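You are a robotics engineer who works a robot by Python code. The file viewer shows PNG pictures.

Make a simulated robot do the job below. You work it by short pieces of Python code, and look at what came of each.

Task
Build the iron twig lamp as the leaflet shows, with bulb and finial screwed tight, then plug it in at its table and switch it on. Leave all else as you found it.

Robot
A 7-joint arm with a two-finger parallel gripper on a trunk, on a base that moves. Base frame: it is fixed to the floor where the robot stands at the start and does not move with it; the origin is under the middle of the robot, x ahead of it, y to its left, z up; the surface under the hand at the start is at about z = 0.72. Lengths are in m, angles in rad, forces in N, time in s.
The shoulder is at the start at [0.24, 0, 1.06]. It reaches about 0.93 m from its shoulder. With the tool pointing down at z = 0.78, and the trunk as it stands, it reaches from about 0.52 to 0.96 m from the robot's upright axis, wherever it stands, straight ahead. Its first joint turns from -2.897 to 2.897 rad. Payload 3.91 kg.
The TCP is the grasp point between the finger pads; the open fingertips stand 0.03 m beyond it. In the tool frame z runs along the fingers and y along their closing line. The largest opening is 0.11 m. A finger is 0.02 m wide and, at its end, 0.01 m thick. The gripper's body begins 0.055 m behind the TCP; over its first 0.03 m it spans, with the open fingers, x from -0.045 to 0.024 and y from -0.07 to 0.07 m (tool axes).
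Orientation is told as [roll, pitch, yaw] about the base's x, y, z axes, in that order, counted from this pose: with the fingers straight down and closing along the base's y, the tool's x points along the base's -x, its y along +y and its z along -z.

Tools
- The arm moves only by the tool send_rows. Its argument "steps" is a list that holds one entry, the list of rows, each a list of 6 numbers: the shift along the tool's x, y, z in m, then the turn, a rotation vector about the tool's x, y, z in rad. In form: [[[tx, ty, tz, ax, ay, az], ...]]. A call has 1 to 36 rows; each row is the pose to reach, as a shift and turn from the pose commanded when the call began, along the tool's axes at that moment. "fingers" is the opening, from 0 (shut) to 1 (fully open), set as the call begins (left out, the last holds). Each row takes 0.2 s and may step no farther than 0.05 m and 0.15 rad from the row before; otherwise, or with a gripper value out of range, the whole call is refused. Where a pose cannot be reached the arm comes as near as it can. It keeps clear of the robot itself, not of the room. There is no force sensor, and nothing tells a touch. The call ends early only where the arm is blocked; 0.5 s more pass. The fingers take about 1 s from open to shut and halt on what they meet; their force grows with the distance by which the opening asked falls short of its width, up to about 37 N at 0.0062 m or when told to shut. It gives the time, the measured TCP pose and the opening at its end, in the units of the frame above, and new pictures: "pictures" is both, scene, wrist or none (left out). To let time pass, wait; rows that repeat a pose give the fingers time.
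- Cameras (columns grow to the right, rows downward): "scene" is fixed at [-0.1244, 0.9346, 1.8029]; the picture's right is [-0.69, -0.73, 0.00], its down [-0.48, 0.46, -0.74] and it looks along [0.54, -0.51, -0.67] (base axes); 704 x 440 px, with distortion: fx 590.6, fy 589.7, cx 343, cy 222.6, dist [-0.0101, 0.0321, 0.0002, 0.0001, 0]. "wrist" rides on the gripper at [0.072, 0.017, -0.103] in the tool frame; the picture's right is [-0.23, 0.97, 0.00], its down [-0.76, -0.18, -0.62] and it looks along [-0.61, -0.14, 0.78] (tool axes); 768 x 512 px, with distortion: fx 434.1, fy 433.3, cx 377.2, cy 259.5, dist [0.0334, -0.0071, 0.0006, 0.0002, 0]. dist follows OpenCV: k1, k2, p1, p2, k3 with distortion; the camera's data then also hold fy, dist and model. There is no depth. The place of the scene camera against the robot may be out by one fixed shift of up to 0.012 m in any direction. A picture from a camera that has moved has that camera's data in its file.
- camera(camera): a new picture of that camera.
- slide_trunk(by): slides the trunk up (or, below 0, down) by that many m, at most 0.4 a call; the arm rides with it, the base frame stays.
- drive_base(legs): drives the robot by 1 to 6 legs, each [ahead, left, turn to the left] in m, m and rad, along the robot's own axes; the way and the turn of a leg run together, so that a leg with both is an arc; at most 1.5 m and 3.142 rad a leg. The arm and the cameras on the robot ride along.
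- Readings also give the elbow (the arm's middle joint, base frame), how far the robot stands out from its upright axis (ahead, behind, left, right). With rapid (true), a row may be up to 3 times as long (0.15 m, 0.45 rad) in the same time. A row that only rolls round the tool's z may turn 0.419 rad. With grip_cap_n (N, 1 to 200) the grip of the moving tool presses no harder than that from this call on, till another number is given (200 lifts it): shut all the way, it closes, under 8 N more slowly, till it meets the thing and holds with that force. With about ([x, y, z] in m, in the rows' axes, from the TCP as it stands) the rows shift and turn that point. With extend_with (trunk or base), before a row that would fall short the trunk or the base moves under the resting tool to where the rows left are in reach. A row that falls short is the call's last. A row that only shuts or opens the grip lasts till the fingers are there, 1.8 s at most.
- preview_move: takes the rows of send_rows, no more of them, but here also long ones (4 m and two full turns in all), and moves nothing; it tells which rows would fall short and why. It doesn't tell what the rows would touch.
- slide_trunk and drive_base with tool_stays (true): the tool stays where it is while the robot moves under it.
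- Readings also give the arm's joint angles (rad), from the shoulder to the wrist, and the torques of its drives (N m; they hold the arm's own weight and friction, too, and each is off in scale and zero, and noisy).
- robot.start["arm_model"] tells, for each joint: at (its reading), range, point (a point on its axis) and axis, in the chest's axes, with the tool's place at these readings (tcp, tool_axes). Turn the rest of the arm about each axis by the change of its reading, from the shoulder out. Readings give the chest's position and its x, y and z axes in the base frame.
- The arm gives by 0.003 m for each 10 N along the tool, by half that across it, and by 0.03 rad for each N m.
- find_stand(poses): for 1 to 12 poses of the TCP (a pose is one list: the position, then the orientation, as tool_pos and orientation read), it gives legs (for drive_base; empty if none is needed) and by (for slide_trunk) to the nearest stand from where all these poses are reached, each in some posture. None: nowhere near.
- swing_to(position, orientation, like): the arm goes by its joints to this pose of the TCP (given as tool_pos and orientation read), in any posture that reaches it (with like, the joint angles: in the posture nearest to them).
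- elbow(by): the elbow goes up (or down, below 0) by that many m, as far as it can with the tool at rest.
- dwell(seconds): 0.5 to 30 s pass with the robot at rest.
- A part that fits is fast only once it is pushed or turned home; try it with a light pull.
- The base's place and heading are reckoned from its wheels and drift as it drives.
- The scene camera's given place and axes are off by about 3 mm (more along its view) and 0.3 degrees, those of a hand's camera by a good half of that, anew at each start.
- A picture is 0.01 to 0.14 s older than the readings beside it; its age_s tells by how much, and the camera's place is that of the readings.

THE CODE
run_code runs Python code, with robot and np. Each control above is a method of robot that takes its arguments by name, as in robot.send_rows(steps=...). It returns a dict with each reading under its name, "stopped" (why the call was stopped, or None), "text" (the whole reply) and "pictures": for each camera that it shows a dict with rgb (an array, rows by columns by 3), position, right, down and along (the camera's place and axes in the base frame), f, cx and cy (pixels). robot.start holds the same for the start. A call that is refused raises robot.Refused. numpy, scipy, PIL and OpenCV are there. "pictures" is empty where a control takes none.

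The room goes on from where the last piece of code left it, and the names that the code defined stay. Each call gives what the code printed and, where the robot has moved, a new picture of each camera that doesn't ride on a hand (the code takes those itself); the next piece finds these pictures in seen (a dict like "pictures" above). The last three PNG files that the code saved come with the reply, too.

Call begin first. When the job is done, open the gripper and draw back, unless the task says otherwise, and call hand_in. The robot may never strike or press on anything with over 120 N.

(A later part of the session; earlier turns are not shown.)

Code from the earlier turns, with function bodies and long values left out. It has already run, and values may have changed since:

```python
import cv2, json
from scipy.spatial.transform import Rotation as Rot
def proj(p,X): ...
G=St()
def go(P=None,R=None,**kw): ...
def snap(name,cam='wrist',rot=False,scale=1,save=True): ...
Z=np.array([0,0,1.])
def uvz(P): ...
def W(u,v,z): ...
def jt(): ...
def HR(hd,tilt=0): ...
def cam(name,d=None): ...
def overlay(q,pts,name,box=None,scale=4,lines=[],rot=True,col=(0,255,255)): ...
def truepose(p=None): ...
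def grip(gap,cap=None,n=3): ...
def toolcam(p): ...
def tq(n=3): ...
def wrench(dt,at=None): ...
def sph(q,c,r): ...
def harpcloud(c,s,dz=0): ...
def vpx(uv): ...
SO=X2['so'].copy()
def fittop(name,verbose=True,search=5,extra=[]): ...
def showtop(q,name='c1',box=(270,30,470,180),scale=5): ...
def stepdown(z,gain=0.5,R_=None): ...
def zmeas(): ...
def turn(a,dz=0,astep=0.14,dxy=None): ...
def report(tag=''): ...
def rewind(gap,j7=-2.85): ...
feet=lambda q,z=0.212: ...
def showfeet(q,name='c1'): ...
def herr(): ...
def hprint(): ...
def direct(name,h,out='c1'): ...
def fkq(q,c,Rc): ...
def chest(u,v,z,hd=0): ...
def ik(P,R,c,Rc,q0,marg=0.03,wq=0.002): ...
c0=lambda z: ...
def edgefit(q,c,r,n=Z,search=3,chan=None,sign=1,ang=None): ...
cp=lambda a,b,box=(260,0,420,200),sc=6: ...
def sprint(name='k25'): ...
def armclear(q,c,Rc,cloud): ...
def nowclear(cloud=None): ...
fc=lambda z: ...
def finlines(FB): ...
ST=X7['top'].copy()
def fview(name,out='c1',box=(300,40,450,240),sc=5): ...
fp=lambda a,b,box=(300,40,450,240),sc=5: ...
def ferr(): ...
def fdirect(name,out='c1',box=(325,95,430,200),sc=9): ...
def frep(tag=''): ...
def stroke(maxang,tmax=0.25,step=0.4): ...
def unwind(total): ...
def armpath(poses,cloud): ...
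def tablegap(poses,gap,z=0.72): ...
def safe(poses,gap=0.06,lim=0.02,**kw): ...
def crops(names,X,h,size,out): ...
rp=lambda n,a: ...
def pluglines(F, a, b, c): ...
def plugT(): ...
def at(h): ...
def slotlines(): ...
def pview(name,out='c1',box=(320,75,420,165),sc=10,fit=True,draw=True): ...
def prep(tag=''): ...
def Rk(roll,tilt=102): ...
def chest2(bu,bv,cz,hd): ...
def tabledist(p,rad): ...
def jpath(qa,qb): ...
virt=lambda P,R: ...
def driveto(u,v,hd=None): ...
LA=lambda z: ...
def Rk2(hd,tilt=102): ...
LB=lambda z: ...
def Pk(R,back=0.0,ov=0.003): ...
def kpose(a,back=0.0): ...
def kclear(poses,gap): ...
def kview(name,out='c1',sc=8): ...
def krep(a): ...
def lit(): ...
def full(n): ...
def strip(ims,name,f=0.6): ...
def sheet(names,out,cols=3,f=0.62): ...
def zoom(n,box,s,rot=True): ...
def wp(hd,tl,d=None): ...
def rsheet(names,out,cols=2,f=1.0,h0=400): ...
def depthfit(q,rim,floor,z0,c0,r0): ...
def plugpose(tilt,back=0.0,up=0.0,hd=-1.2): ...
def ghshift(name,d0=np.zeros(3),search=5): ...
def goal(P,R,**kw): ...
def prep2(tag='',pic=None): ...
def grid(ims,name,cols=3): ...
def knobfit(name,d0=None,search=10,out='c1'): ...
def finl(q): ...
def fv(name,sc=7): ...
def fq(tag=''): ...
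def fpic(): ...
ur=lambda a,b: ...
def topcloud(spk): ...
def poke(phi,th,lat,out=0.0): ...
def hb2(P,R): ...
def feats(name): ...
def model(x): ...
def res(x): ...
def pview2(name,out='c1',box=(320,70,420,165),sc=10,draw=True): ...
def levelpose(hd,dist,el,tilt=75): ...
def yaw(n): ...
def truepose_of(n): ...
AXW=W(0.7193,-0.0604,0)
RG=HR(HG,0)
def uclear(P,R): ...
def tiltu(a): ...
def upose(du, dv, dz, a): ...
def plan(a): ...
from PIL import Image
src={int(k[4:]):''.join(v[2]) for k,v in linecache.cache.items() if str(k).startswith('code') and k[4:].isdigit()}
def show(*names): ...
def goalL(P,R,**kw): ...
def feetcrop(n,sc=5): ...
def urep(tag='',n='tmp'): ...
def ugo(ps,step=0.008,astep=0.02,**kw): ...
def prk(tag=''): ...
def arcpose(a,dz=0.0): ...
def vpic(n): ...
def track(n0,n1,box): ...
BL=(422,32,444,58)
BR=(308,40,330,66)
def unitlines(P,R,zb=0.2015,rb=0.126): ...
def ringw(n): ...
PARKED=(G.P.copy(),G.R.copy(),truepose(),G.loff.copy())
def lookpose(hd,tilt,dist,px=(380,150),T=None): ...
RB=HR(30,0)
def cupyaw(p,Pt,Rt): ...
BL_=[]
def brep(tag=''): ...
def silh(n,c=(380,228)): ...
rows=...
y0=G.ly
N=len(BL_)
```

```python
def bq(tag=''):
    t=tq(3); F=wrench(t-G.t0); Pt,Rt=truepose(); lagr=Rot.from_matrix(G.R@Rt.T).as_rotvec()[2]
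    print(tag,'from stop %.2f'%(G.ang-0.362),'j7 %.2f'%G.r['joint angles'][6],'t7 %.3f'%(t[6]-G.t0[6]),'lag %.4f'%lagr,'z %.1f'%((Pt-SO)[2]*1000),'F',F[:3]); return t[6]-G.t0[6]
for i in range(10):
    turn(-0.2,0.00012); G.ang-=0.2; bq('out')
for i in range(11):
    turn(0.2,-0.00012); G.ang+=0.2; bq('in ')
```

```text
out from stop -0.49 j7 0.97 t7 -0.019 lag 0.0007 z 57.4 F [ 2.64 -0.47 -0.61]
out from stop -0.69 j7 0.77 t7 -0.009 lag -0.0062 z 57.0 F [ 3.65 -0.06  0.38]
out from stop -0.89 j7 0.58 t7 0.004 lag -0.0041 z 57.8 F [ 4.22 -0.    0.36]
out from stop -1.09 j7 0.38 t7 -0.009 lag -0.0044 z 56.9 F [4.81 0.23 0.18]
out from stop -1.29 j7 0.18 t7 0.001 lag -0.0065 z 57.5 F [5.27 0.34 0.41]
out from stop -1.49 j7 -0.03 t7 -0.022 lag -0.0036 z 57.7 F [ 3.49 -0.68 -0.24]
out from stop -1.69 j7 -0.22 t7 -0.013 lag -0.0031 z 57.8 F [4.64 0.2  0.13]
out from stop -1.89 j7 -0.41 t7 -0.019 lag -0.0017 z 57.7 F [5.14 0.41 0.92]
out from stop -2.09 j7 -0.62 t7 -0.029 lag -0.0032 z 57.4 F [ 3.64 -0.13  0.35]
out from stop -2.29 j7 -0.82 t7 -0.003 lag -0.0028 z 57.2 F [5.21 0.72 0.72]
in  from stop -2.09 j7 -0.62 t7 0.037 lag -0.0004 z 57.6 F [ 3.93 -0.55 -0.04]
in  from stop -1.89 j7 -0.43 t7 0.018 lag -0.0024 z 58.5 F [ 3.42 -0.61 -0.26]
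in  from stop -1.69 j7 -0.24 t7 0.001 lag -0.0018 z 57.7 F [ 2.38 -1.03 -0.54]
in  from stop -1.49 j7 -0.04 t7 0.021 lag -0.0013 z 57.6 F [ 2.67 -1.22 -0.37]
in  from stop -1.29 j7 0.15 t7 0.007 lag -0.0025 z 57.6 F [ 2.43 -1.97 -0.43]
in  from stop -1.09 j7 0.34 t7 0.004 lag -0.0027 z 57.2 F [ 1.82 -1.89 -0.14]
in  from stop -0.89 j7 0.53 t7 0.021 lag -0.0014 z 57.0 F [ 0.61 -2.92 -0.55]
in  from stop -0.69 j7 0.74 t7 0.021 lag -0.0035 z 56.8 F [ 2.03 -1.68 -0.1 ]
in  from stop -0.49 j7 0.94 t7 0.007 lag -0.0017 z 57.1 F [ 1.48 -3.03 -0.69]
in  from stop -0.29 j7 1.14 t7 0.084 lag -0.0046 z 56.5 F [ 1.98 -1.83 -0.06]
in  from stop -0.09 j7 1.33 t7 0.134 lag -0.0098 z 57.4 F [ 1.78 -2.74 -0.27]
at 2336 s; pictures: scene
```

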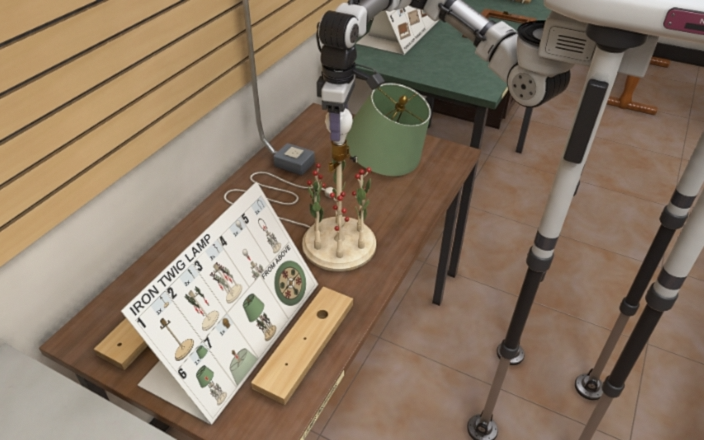

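```python
for a in (0.04,0.03,0.012,0.01,0.01,0.01,0.01,0.01):
    turn(a); G.ang+=a; t7=bq('in ')
    if t7>0.75: break
turn(-0.012); G.ang-=0.012; bq('ease')
grip(0.085,n=4); turn(-0.012); brep('open')
s=snap('sb4','scene',save=False)
Image.fromarray(np.hstack([np.array(Image.fromarray(G.pics[n]['rgb']).crop((315,100,365,170)).resize((500,700),Image.BICUBIC)) for n in ('s41','sb2','sb4')])).save('c2.png')
go(G.P+Z*0.09,step=0.015); jt()
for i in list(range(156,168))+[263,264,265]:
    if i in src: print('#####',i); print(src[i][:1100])
```

```text
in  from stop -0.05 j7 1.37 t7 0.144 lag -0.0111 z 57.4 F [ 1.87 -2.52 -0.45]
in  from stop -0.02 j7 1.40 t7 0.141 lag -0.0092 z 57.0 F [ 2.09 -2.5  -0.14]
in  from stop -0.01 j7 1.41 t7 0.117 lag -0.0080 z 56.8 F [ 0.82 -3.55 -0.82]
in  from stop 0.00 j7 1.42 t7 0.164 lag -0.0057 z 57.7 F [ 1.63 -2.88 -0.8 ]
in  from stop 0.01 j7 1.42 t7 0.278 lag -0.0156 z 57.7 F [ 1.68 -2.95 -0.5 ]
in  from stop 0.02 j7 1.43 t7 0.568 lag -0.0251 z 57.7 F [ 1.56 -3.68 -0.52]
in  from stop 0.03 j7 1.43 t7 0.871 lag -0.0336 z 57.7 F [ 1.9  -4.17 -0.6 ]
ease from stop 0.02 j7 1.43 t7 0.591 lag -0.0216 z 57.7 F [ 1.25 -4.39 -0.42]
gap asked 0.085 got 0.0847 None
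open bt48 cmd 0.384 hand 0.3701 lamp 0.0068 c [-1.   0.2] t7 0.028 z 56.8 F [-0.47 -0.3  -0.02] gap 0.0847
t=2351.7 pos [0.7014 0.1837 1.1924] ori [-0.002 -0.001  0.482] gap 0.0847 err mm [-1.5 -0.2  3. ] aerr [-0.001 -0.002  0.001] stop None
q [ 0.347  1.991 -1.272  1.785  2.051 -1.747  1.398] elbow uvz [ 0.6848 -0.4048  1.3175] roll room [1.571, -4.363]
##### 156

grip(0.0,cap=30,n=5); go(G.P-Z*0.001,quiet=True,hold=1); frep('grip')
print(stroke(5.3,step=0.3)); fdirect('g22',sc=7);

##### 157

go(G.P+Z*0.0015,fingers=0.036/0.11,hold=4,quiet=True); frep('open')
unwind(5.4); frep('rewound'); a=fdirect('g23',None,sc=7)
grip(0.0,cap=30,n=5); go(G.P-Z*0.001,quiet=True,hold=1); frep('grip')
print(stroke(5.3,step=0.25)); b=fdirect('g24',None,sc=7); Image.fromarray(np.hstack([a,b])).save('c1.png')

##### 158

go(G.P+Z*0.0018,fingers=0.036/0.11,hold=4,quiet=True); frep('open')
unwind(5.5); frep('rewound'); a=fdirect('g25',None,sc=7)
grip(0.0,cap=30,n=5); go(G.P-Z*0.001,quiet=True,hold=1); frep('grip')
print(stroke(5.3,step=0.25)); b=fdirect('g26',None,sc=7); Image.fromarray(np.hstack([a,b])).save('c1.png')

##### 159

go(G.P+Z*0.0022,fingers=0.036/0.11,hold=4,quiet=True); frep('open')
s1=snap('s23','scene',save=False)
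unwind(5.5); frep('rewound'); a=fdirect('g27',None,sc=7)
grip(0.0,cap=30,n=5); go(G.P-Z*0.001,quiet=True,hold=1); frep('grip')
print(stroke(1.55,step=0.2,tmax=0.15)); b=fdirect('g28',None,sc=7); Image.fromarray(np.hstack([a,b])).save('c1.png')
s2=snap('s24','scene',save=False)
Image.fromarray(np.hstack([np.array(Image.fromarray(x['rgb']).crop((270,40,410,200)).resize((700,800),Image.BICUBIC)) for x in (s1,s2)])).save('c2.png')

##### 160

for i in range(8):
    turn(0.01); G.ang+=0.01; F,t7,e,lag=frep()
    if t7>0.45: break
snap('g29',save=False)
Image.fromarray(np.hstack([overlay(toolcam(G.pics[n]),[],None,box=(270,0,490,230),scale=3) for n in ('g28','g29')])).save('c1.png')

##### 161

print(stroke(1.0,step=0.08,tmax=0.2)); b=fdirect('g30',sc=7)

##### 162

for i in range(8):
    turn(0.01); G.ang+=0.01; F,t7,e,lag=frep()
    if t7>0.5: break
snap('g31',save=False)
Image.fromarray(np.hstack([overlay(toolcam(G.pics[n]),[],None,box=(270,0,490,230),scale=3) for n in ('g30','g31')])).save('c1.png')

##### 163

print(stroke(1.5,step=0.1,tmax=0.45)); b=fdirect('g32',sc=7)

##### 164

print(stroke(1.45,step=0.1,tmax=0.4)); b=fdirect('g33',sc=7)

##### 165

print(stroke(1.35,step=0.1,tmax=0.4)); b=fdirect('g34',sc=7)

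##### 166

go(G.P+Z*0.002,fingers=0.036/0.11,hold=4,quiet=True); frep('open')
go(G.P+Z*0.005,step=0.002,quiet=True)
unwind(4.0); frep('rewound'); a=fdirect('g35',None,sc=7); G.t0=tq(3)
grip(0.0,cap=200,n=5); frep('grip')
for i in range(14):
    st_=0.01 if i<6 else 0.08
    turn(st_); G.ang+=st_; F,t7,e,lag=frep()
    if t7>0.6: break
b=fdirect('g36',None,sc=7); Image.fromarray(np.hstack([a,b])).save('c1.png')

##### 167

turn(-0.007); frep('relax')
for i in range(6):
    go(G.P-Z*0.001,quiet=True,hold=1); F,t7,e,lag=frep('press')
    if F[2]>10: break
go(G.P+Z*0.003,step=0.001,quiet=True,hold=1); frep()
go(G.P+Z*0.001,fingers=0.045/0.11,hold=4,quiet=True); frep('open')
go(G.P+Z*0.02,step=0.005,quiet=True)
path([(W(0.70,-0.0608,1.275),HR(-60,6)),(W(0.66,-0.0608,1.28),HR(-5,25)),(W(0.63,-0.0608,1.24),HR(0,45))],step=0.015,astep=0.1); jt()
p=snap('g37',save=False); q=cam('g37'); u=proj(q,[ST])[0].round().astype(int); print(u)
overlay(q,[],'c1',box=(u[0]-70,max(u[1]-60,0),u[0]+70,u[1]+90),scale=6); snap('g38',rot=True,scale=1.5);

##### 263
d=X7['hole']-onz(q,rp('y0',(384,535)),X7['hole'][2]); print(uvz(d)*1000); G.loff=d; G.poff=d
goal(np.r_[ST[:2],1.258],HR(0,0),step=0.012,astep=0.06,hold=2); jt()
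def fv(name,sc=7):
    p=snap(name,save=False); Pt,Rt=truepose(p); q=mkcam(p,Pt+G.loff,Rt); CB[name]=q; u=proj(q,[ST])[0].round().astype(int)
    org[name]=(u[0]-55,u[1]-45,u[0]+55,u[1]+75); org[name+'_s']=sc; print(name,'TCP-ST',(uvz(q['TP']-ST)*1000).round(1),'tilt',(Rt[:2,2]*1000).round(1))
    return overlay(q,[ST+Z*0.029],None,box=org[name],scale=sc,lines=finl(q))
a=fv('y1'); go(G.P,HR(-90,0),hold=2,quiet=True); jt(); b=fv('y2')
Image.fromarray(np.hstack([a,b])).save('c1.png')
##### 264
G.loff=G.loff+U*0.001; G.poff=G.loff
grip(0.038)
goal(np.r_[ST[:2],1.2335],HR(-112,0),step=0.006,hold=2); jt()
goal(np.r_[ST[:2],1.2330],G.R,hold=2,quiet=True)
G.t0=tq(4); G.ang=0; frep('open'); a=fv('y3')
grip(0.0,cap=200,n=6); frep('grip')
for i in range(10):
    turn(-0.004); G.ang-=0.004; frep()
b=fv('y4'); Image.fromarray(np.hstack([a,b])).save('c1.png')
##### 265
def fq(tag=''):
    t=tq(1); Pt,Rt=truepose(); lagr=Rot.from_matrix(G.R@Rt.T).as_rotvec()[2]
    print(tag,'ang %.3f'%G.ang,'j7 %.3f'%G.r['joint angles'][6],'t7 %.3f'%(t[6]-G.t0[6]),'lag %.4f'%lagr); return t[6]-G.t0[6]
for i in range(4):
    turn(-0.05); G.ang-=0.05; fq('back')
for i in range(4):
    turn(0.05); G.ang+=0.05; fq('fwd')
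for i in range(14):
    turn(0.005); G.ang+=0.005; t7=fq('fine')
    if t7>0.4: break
at 2352 s; pictures: scene, c2.png
```

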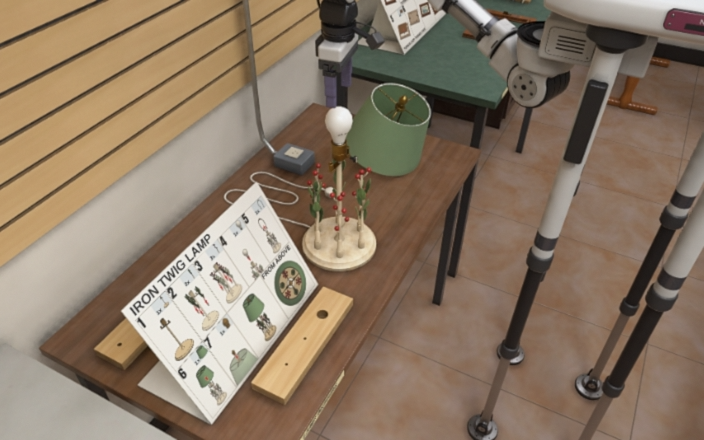

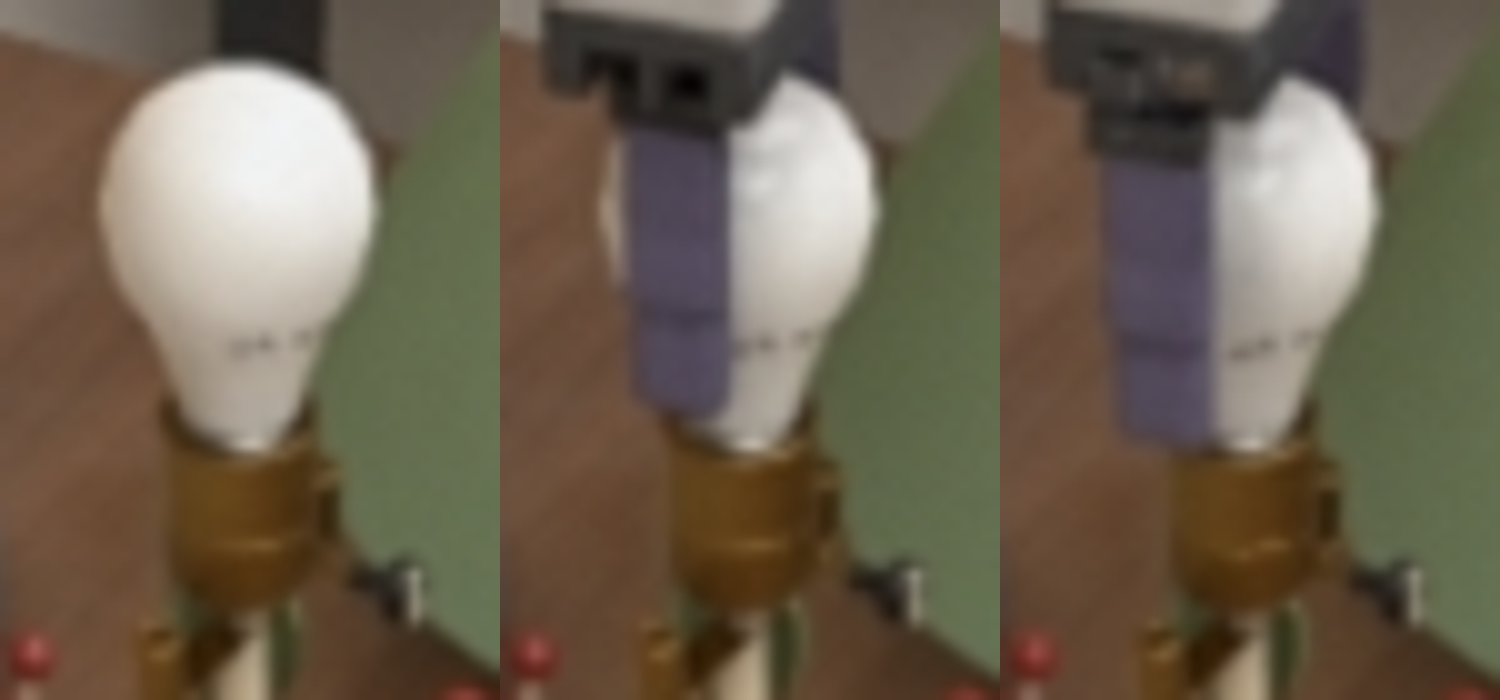

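```python
for n in ['w0','w1','w2','w3','w4','w5','w6']:
    print(n,Image.open(n+'.png').size)
o=Image.new('RGB',(1536,1024))
for i,n in enumerate(['w1','w2','w3','w4']): o.paste(Image.open(n+'.png').resize((768,512)),((i%2)*768,(i//2)*512))
o.save('c1.png')
safe([(AXW+W(-0.075,0.0,1.21)-G.loff,HR(8,0))],gap=0.085,step=0.02,hold=2,fingers=1.0)
snap('tv0',rot=True,scale=2);
```

```text
w0 (768, 512)
w1 (1536, 1024)
w2 (1536, 1024)
w3 (1536, 1024)
w4 (1536, 1024)
w5 (1536, 1024)
w6 (1536, 1024)
hand 0.041->0.072 arm 0.206->0.227 table [0.5269 0.5289 0.4419 0.4419 0.5599 0.5819]
t=2353.0 pos [0.6293 0.1575 1.2121] ori [ 0.    -0.006  0.474] gap 0.11 err mm [-1.8 -0.9  2.6] aerr [ 0.003 -0.005  0.005] stop None
at 2353 s; pictures: scene, c1.png, tv0.png
```

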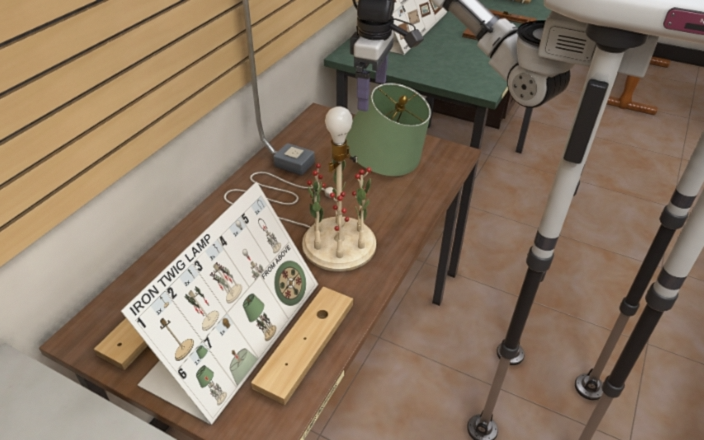

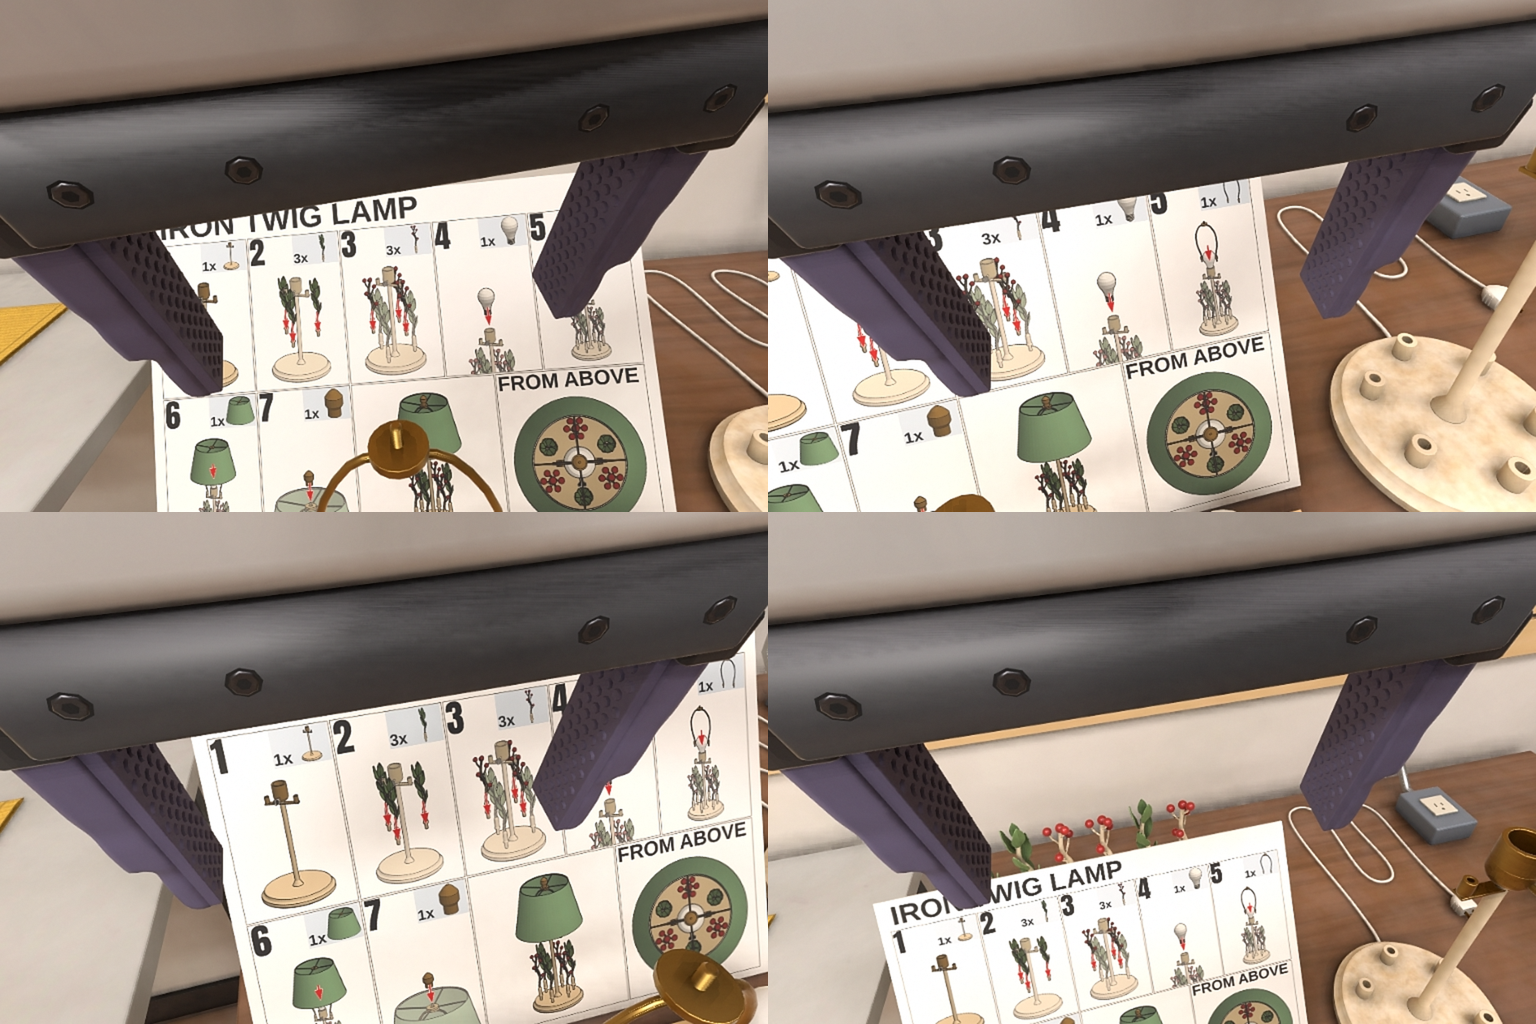

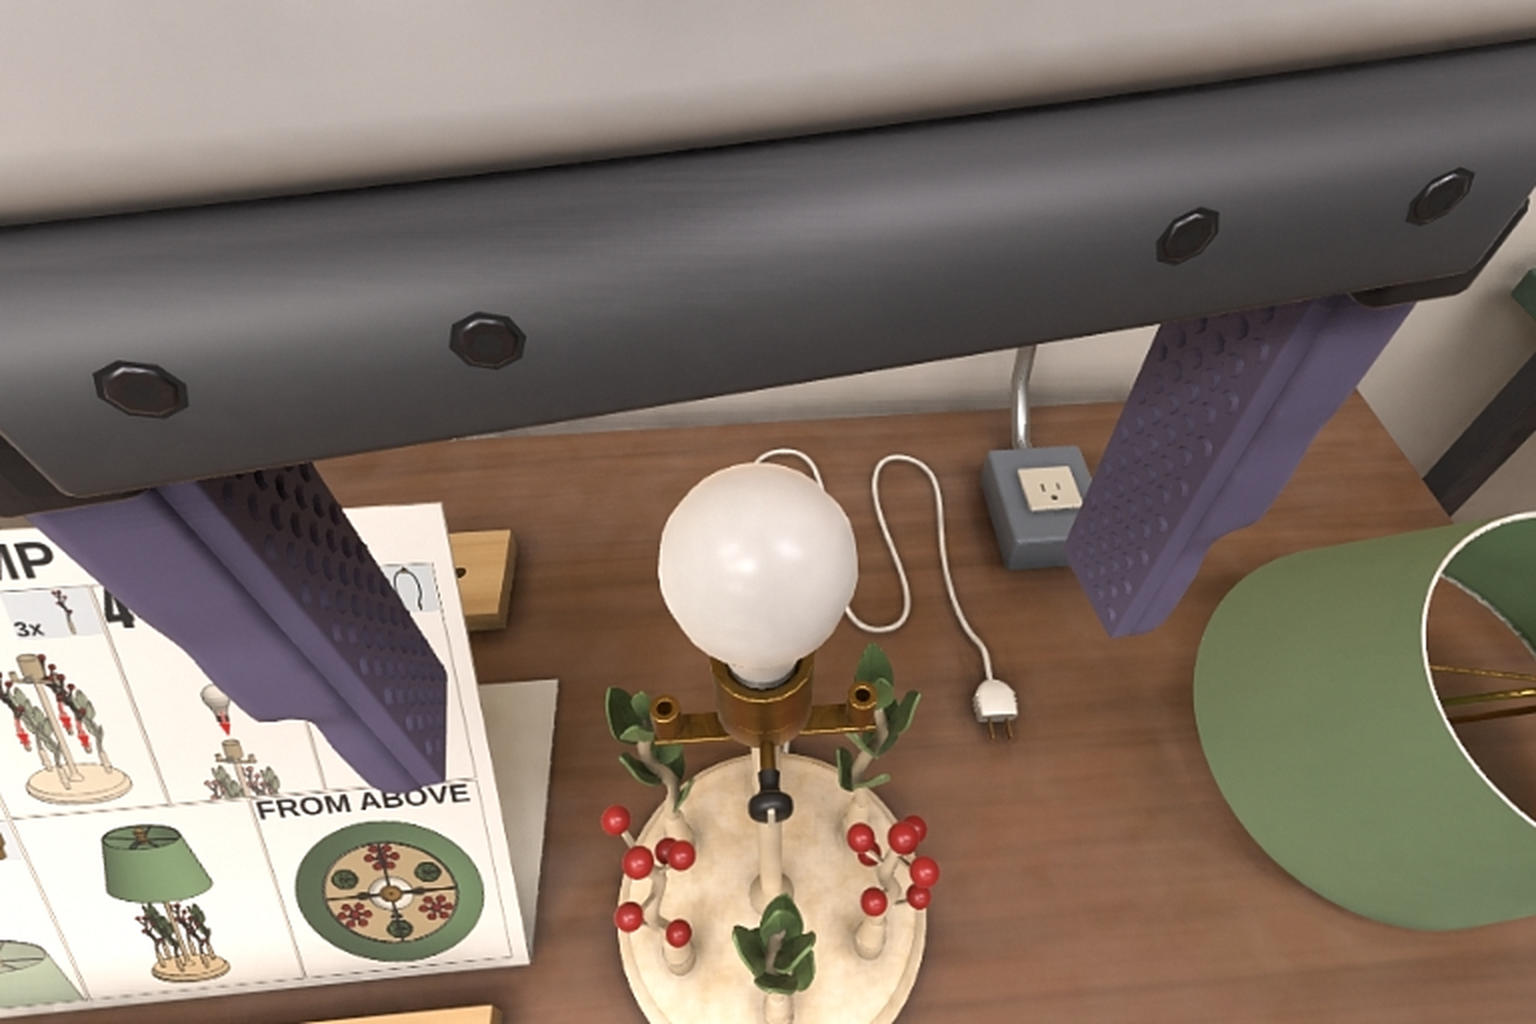

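```python
def near(n,X,w=60,h=70,sc=6,gam=0.75):
    p=G.pics[n]; q=cam(n); u=proj(q,[X])[0].round().astype(int)
    I=overlay(q,[],None,box=(u[0]-w,max(u[1]-h,0),u[0]+w,max(u[1]-h,0)+2*h),scale=sc); I=(255*np.clip(I/230.,0,1)**gam).astype(np.uint8).copy(); cv2.putText(I,n,(4,16),0,0.6,(255,0,0),2); return I
for n in ['g37','g38','k26','k27','k25','h32','f0','f1','f2','f3','f4','g0','g3','g4','g5','g9','g10']:
    P,R=G.pics[n]['tool']; print(n,uvz(P).round(3),uvz(R[:,2]).round(2))
Image.fromarray(np.hstack([near('g37',ST),near('k27',ST)])).save('c1.png')
sheet(['k19','k20','k21','k22','k23','k24','k25','k26','k27'],'c2')
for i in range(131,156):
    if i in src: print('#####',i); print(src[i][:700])
```

```text
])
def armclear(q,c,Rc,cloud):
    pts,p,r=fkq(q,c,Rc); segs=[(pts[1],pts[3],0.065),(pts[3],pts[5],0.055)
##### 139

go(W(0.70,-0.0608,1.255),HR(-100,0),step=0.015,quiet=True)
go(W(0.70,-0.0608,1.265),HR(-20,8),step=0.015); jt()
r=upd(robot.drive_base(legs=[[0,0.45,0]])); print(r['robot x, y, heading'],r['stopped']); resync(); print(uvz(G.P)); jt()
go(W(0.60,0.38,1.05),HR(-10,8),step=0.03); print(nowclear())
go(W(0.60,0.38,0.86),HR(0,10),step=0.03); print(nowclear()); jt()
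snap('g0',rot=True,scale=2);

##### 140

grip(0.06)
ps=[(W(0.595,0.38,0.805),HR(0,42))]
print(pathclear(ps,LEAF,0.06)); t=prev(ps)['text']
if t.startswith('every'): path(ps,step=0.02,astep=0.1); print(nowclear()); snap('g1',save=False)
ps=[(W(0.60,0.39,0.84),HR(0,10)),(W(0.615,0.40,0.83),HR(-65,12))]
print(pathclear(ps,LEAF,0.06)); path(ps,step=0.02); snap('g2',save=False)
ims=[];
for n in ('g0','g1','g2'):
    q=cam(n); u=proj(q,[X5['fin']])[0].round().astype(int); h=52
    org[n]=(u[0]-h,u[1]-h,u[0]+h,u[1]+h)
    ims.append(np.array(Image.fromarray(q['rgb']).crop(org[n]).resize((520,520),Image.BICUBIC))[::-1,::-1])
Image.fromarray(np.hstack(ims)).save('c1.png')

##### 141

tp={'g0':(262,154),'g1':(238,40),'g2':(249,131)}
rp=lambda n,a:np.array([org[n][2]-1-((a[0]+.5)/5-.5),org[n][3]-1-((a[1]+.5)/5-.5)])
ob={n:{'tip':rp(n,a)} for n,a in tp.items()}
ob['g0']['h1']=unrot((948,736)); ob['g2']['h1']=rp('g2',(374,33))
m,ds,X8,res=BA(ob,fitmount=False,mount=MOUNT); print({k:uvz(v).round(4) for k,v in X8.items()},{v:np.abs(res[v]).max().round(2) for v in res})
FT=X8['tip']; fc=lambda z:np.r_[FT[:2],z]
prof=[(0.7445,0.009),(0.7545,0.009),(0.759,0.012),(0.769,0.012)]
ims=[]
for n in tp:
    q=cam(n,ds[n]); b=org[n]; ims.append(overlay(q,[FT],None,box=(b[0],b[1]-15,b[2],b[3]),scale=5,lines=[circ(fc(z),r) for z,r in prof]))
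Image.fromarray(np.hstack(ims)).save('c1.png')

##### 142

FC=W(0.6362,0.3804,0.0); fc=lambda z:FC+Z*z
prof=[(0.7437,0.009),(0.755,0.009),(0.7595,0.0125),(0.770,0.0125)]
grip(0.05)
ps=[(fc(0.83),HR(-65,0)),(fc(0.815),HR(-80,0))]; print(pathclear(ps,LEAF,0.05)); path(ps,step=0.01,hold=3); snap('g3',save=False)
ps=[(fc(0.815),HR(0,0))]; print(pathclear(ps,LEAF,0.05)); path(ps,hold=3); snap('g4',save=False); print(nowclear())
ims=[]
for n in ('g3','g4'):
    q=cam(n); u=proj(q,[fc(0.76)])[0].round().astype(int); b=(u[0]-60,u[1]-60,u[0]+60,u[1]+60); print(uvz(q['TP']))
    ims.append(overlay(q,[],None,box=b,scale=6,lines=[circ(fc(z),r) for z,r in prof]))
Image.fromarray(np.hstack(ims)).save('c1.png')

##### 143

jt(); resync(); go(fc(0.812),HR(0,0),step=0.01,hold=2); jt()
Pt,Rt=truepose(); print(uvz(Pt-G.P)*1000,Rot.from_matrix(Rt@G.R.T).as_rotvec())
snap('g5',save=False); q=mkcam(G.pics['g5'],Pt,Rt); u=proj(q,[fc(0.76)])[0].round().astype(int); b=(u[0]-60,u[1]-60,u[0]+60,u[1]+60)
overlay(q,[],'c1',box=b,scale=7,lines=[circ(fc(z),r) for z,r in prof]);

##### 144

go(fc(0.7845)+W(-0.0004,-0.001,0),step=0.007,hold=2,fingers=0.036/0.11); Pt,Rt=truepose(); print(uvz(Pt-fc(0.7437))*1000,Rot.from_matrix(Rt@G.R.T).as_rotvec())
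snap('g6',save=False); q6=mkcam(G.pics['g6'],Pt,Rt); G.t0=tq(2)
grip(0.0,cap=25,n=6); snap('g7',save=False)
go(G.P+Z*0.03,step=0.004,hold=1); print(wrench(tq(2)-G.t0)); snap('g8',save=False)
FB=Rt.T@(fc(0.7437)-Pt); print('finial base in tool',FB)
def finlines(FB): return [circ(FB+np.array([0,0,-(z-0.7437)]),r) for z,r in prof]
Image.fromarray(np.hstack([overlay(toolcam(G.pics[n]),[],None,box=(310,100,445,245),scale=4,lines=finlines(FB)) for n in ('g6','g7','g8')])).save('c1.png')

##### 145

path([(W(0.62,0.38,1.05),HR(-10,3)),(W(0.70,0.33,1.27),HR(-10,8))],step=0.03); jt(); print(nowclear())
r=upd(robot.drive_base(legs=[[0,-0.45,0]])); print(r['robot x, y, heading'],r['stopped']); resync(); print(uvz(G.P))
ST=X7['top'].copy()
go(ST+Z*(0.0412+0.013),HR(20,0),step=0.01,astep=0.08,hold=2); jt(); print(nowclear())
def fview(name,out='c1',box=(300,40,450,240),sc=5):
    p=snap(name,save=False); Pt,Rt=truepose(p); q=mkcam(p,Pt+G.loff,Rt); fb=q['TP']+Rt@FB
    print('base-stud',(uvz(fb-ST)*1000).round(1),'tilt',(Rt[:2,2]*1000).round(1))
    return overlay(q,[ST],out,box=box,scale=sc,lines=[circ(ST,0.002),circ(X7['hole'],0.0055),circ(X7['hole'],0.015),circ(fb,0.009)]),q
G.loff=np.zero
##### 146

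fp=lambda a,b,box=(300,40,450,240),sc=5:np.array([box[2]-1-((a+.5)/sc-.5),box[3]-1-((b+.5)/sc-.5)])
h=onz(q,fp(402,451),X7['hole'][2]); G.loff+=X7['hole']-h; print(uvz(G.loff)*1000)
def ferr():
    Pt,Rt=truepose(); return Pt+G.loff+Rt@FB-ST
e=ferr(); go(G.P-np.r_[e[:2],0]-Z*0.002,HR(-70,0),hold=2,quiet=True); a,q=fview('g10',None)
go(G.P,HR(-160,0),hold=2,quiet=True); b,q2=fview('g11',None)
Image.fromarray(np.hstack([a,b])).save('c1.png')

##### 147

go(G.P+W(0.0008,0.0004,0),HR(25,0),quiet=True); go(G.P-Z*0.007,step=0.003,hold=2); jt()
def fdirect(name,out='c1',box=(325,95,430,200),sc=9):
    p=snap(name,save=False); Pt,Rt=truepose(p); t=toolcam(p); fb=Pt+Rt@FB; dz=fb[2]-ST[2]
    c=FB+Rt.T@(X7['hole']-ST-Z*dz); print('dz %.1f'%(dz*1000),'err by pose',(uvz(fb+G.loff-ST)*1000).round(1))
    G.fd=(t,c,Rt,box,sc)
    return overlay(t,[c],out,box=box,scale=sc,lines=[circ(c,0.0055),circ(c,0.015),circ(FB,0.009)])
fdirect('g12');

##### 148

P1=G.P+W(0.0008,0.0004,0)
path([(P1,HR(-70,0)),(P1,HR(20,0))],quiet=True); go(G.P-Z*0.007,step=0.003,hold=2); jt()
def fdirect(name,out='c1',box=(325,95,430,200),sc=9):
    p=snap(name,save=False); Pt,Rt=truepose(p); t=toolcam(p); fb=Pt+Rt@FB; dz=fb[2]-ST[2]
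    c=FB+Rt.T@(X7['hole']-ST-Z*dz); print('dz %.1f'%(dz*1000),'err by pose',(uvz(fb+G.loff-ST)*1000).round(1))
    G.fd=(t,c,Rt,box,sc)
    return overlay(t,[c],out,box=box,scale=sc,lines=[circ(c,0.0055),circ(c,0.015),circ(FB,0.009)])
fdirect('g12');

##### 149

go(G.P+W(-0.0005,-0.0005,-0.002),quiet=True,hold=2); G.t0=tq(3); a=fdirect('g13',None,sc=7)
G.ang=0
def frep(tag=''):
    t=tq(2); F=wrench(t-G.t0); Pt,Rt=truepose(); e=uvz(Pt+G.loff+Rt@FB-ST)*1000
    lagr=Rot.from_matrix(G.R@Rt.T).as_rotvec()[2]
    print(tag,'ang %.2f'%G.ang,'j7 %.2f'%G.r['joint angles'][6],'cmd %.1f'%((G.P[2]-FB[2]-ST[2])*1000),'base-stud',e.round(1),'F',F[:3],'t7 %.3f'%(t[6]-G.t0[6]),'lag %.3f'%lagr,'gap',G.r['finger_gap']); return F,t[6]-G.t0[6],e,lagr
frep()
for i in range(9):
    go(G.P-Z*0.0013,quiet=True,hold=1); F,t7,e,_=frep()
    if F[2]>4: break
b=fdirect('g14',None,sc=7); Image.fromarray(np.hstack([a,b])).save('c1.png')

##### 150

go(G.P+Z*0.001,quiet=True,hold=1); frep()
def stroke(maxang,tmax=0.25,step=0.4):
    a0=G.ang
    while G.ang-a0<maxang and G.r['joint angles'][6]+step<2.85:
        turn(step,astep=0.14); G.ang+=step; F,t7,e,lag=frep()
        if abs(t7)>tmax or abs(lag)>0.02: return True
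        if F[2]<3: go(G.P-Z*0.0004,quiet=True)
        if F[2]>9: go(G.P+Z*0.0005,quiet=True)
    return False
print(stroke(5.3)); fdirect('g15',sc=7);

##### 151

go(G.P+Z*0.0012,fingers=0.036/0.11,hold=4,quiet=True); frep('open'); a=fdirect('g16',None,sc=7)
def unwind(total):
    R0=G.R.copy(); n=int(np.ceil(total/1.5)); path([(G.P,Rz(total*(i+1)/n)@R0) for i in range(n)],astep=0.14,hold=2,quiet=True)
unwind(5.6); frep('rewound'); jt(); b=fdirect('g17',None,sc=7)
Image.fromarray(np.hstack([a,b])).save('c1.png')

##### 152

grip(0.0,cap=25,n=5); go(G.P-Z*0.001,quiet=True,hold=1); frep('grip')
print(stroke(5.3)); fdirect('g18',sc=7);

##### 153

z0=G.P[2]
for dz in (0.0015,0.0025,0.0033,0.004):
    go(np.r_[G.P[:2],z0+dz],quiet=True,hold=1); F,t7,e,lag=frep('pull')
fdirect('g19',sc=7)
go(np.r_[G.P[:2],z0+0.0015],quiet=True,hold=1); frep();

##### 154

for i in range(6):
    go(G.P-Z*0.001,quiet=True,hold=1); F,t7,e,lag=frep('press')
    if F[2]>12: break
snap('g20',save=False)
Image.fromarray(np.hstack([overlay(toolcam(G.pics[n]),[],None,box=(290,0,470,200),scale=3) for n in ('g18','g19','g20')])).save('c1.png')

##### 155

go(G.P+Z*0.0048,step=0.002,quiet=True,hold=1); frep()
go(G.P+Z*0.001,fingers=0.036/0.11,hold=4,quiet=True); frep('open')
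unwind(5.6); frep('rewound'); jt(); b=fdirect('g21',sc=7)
at 2353 s; pictures: c1.png, c2.png
```

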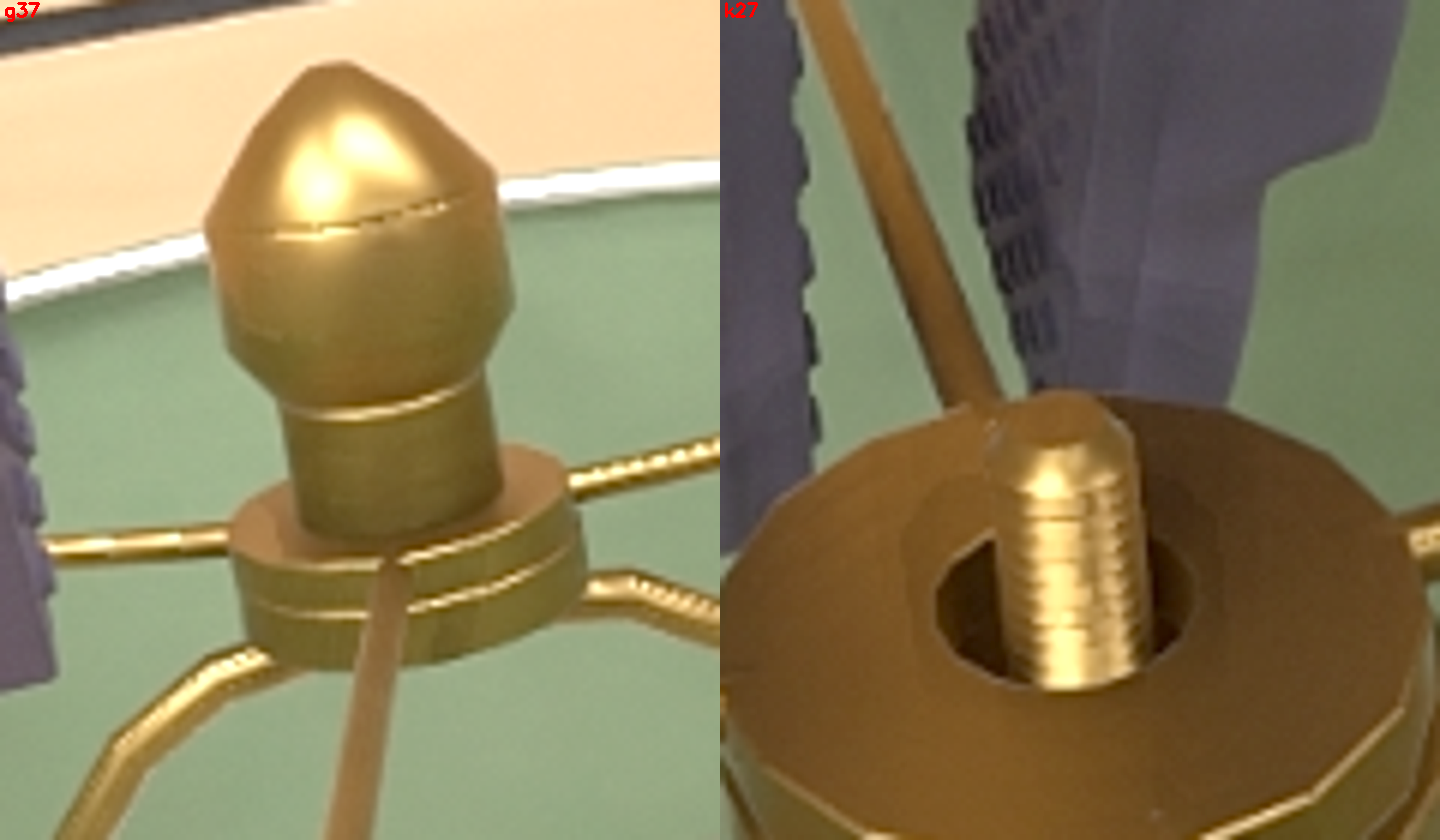

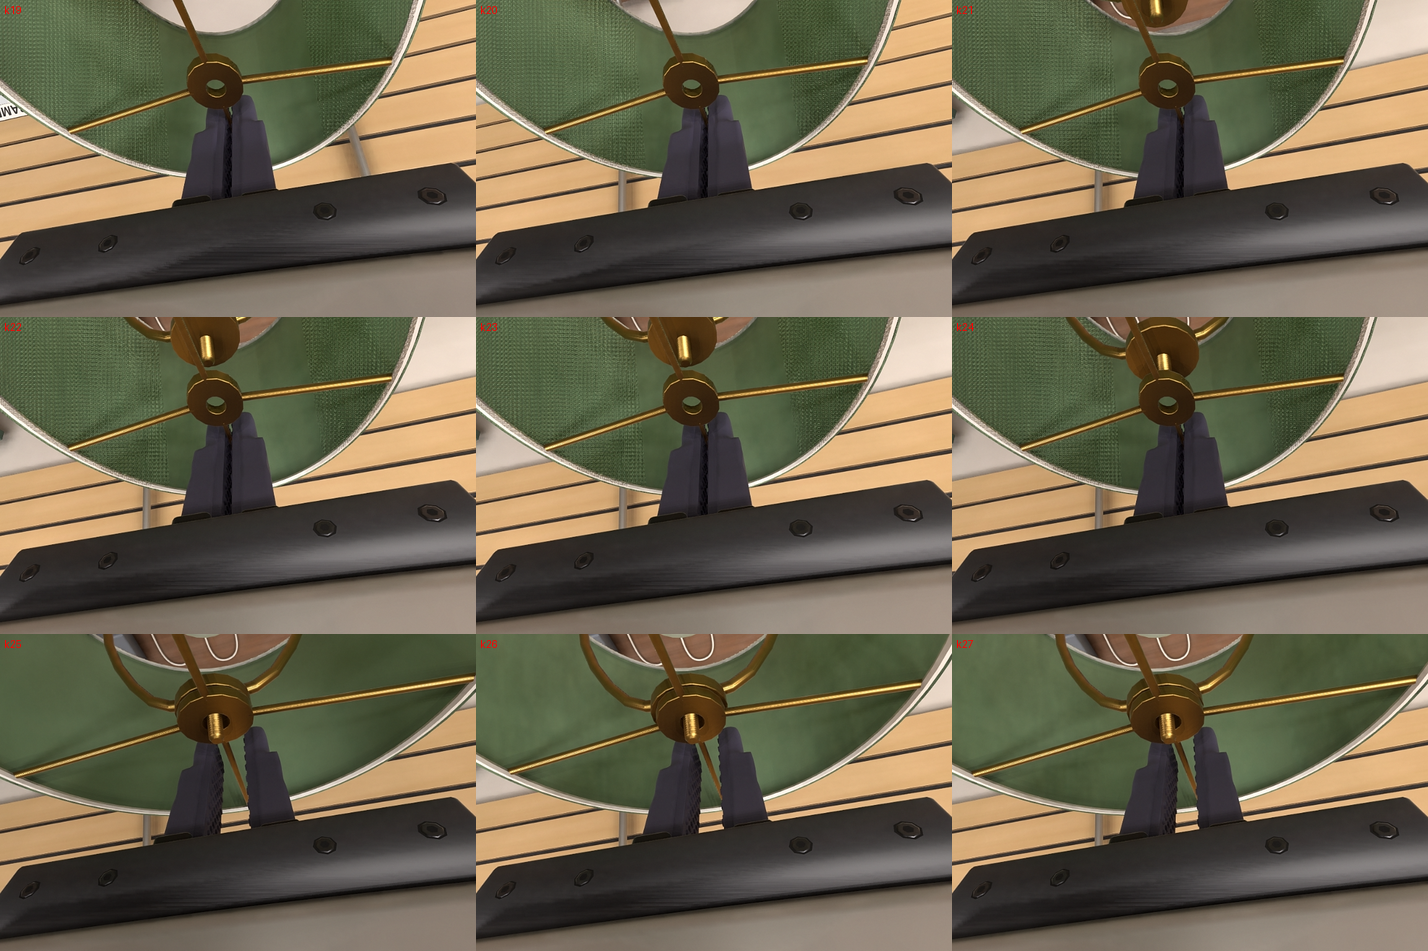

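```python
def zc_(n,box=(325,105,440,200),sc=6):
    I=overlay(toolcam(G.pics[n]),[],None,box=box,scale=sc); I=(255*np.clip(I/170.,0,1)**0.75).astype(np.uint8).copy(); cv2.putText(I,n,(4,16),0,0.6,(255,0,0),2); return I
grid([zc_(n) for n in ('useat','u10','u11','ua','uc5','ud0')],'c1',2)
```

```text
at 2353 s; pictures: c1.png
```

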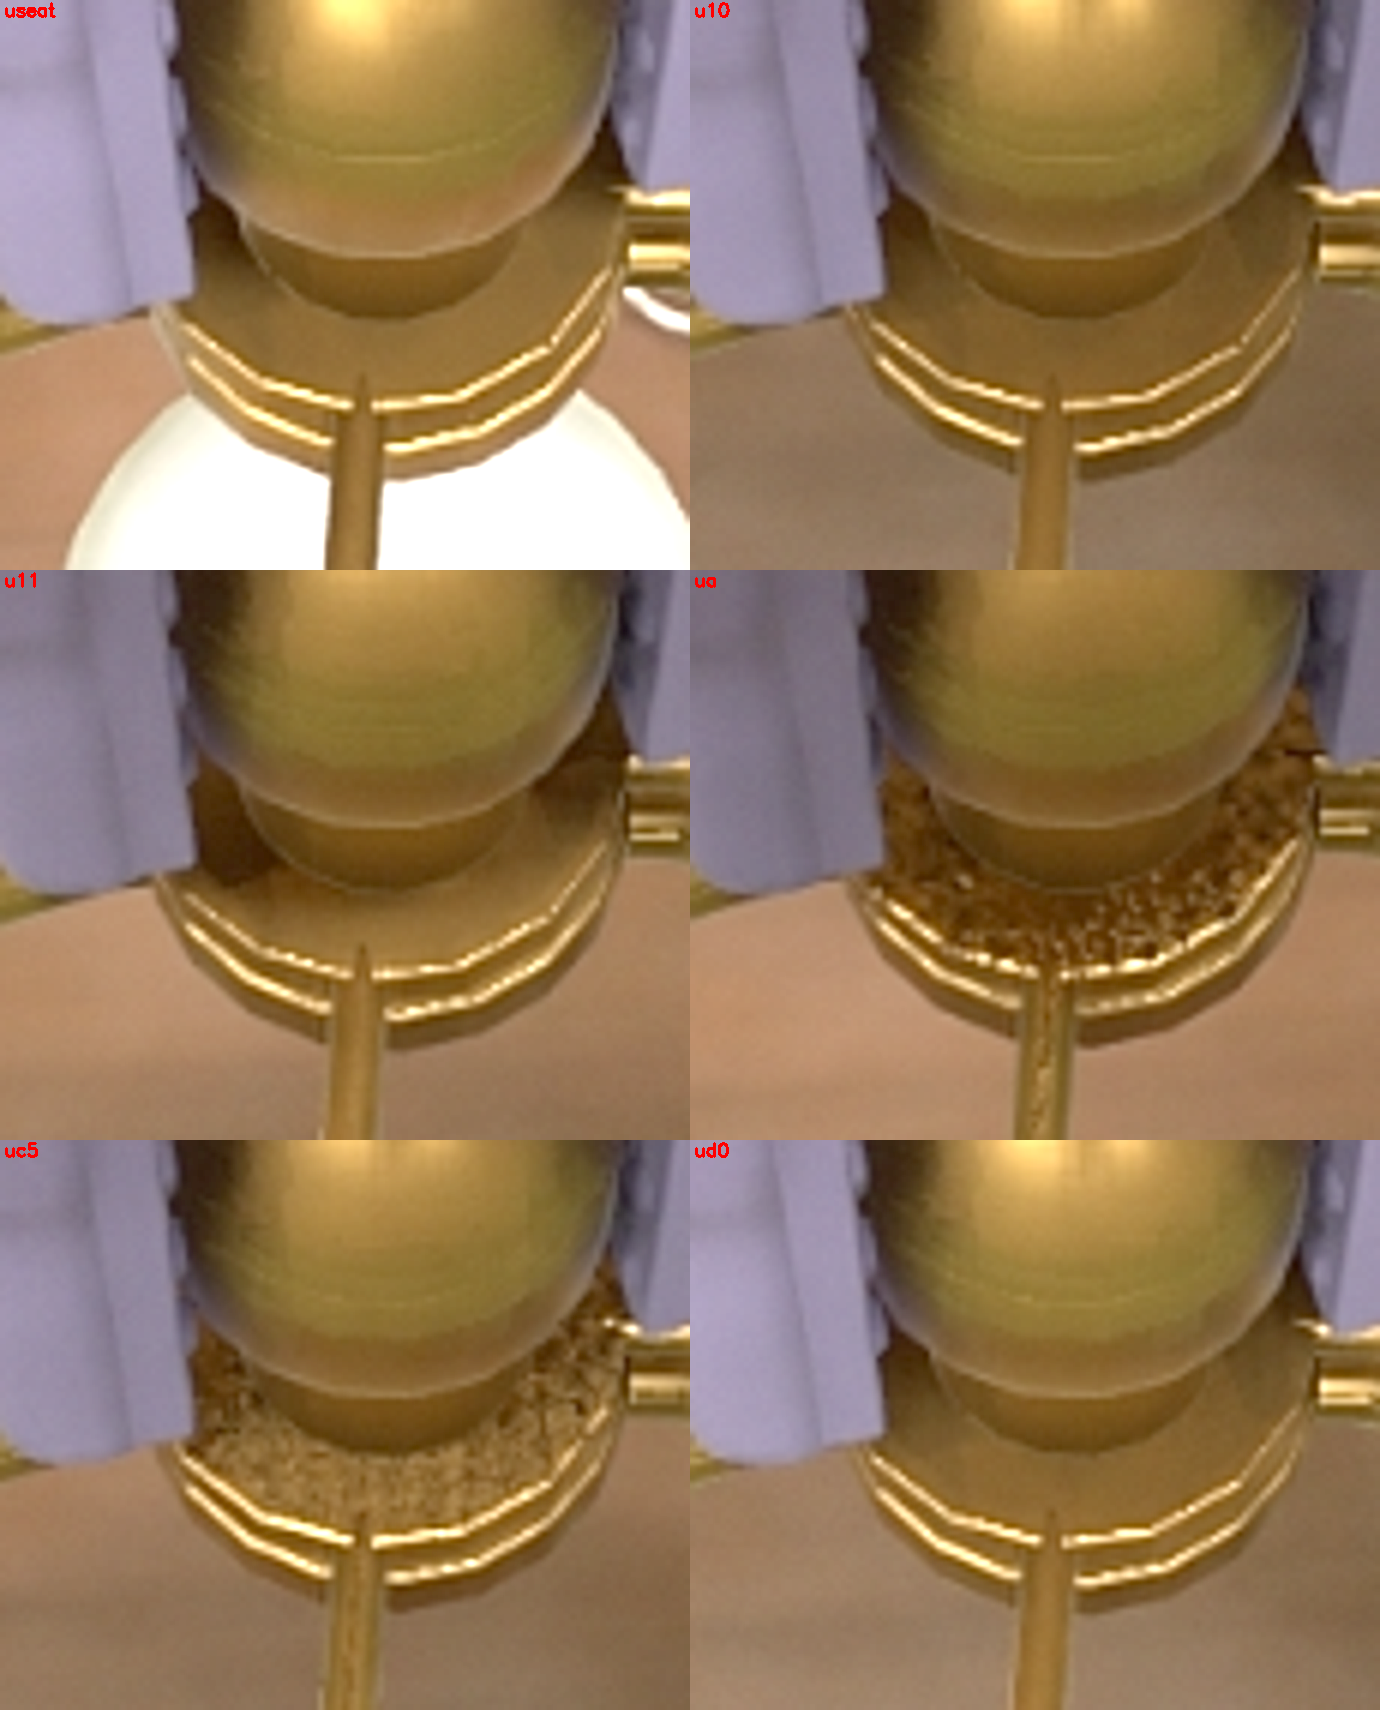

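```python
grip(0.045)
Pc,Rc_=PARKED[0],PARKED[1]
safe([(W(0.68,-0.25,1.21),RG),(W(0.72,-0.42,1.12),HR(8,5)),(Pc-Rc_[:,2]*0.07,Rc_)],gap=0.045,step=0.025,hold=1,lim=0.015); jt()
go(Pc-Rc_[:,2]*0.02,Rc_,step=0.008,hold=1,quiet=True); go(Pc,Rc_,step=0.005,hold=2)
snap('ui',save=False); BF=(345,150,420,230)
print(track('uh','ui',BL),track('uh','ui',BR),track('uh','ui',(352,135,410,160)),'vs seat',track('useat','ui',(352,125,410,160)))
Image.fromarray(np.hstack([overlay(toolcam(G.pics[n]),[],None,box=(290,10,470,260),scale=3) for n in ('u9','uh','ui')])).save('c1.png')
```

```text
gap asked 0.045 got 0.0447 None
hand 0.065->0.065 arm 0.218->0.218 table [0.3361 0.3542 0.2602 0.2629 0.3441 0.3762]
t=2359.5 pos [ 0.8276 -0.2139  1.0147] ori [-0.05  -0.303  0.485] gap 0.0447 err mm [0.  2.  1.3] aerr [-0.003 -0.001  0.008] stop None
q [ 1.665  1.489 -1.401  2.416  1.433 -1.522  0.595] elbow uvz [ 0.372  -0.6887  1.1468] roll room [2.443, -3.491]
t=2363.5 pos [ 0.8473 -0.2084  0.9487] ori [-0.048 -0.303  0.484] gap 0.0447 err mm [-0.4  0.8  2. ] aerr [-0.001  0.     0.008] stop None
(array([-0.12,  1.38]), 0.96) (array([0.25, 1.12]), 0.98) (array([-0.62, -0.75]), 0.95) vs seat (array([2.62, 2.62]), 0.81)
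at 2363 s; pictures: scene, c1.png
```

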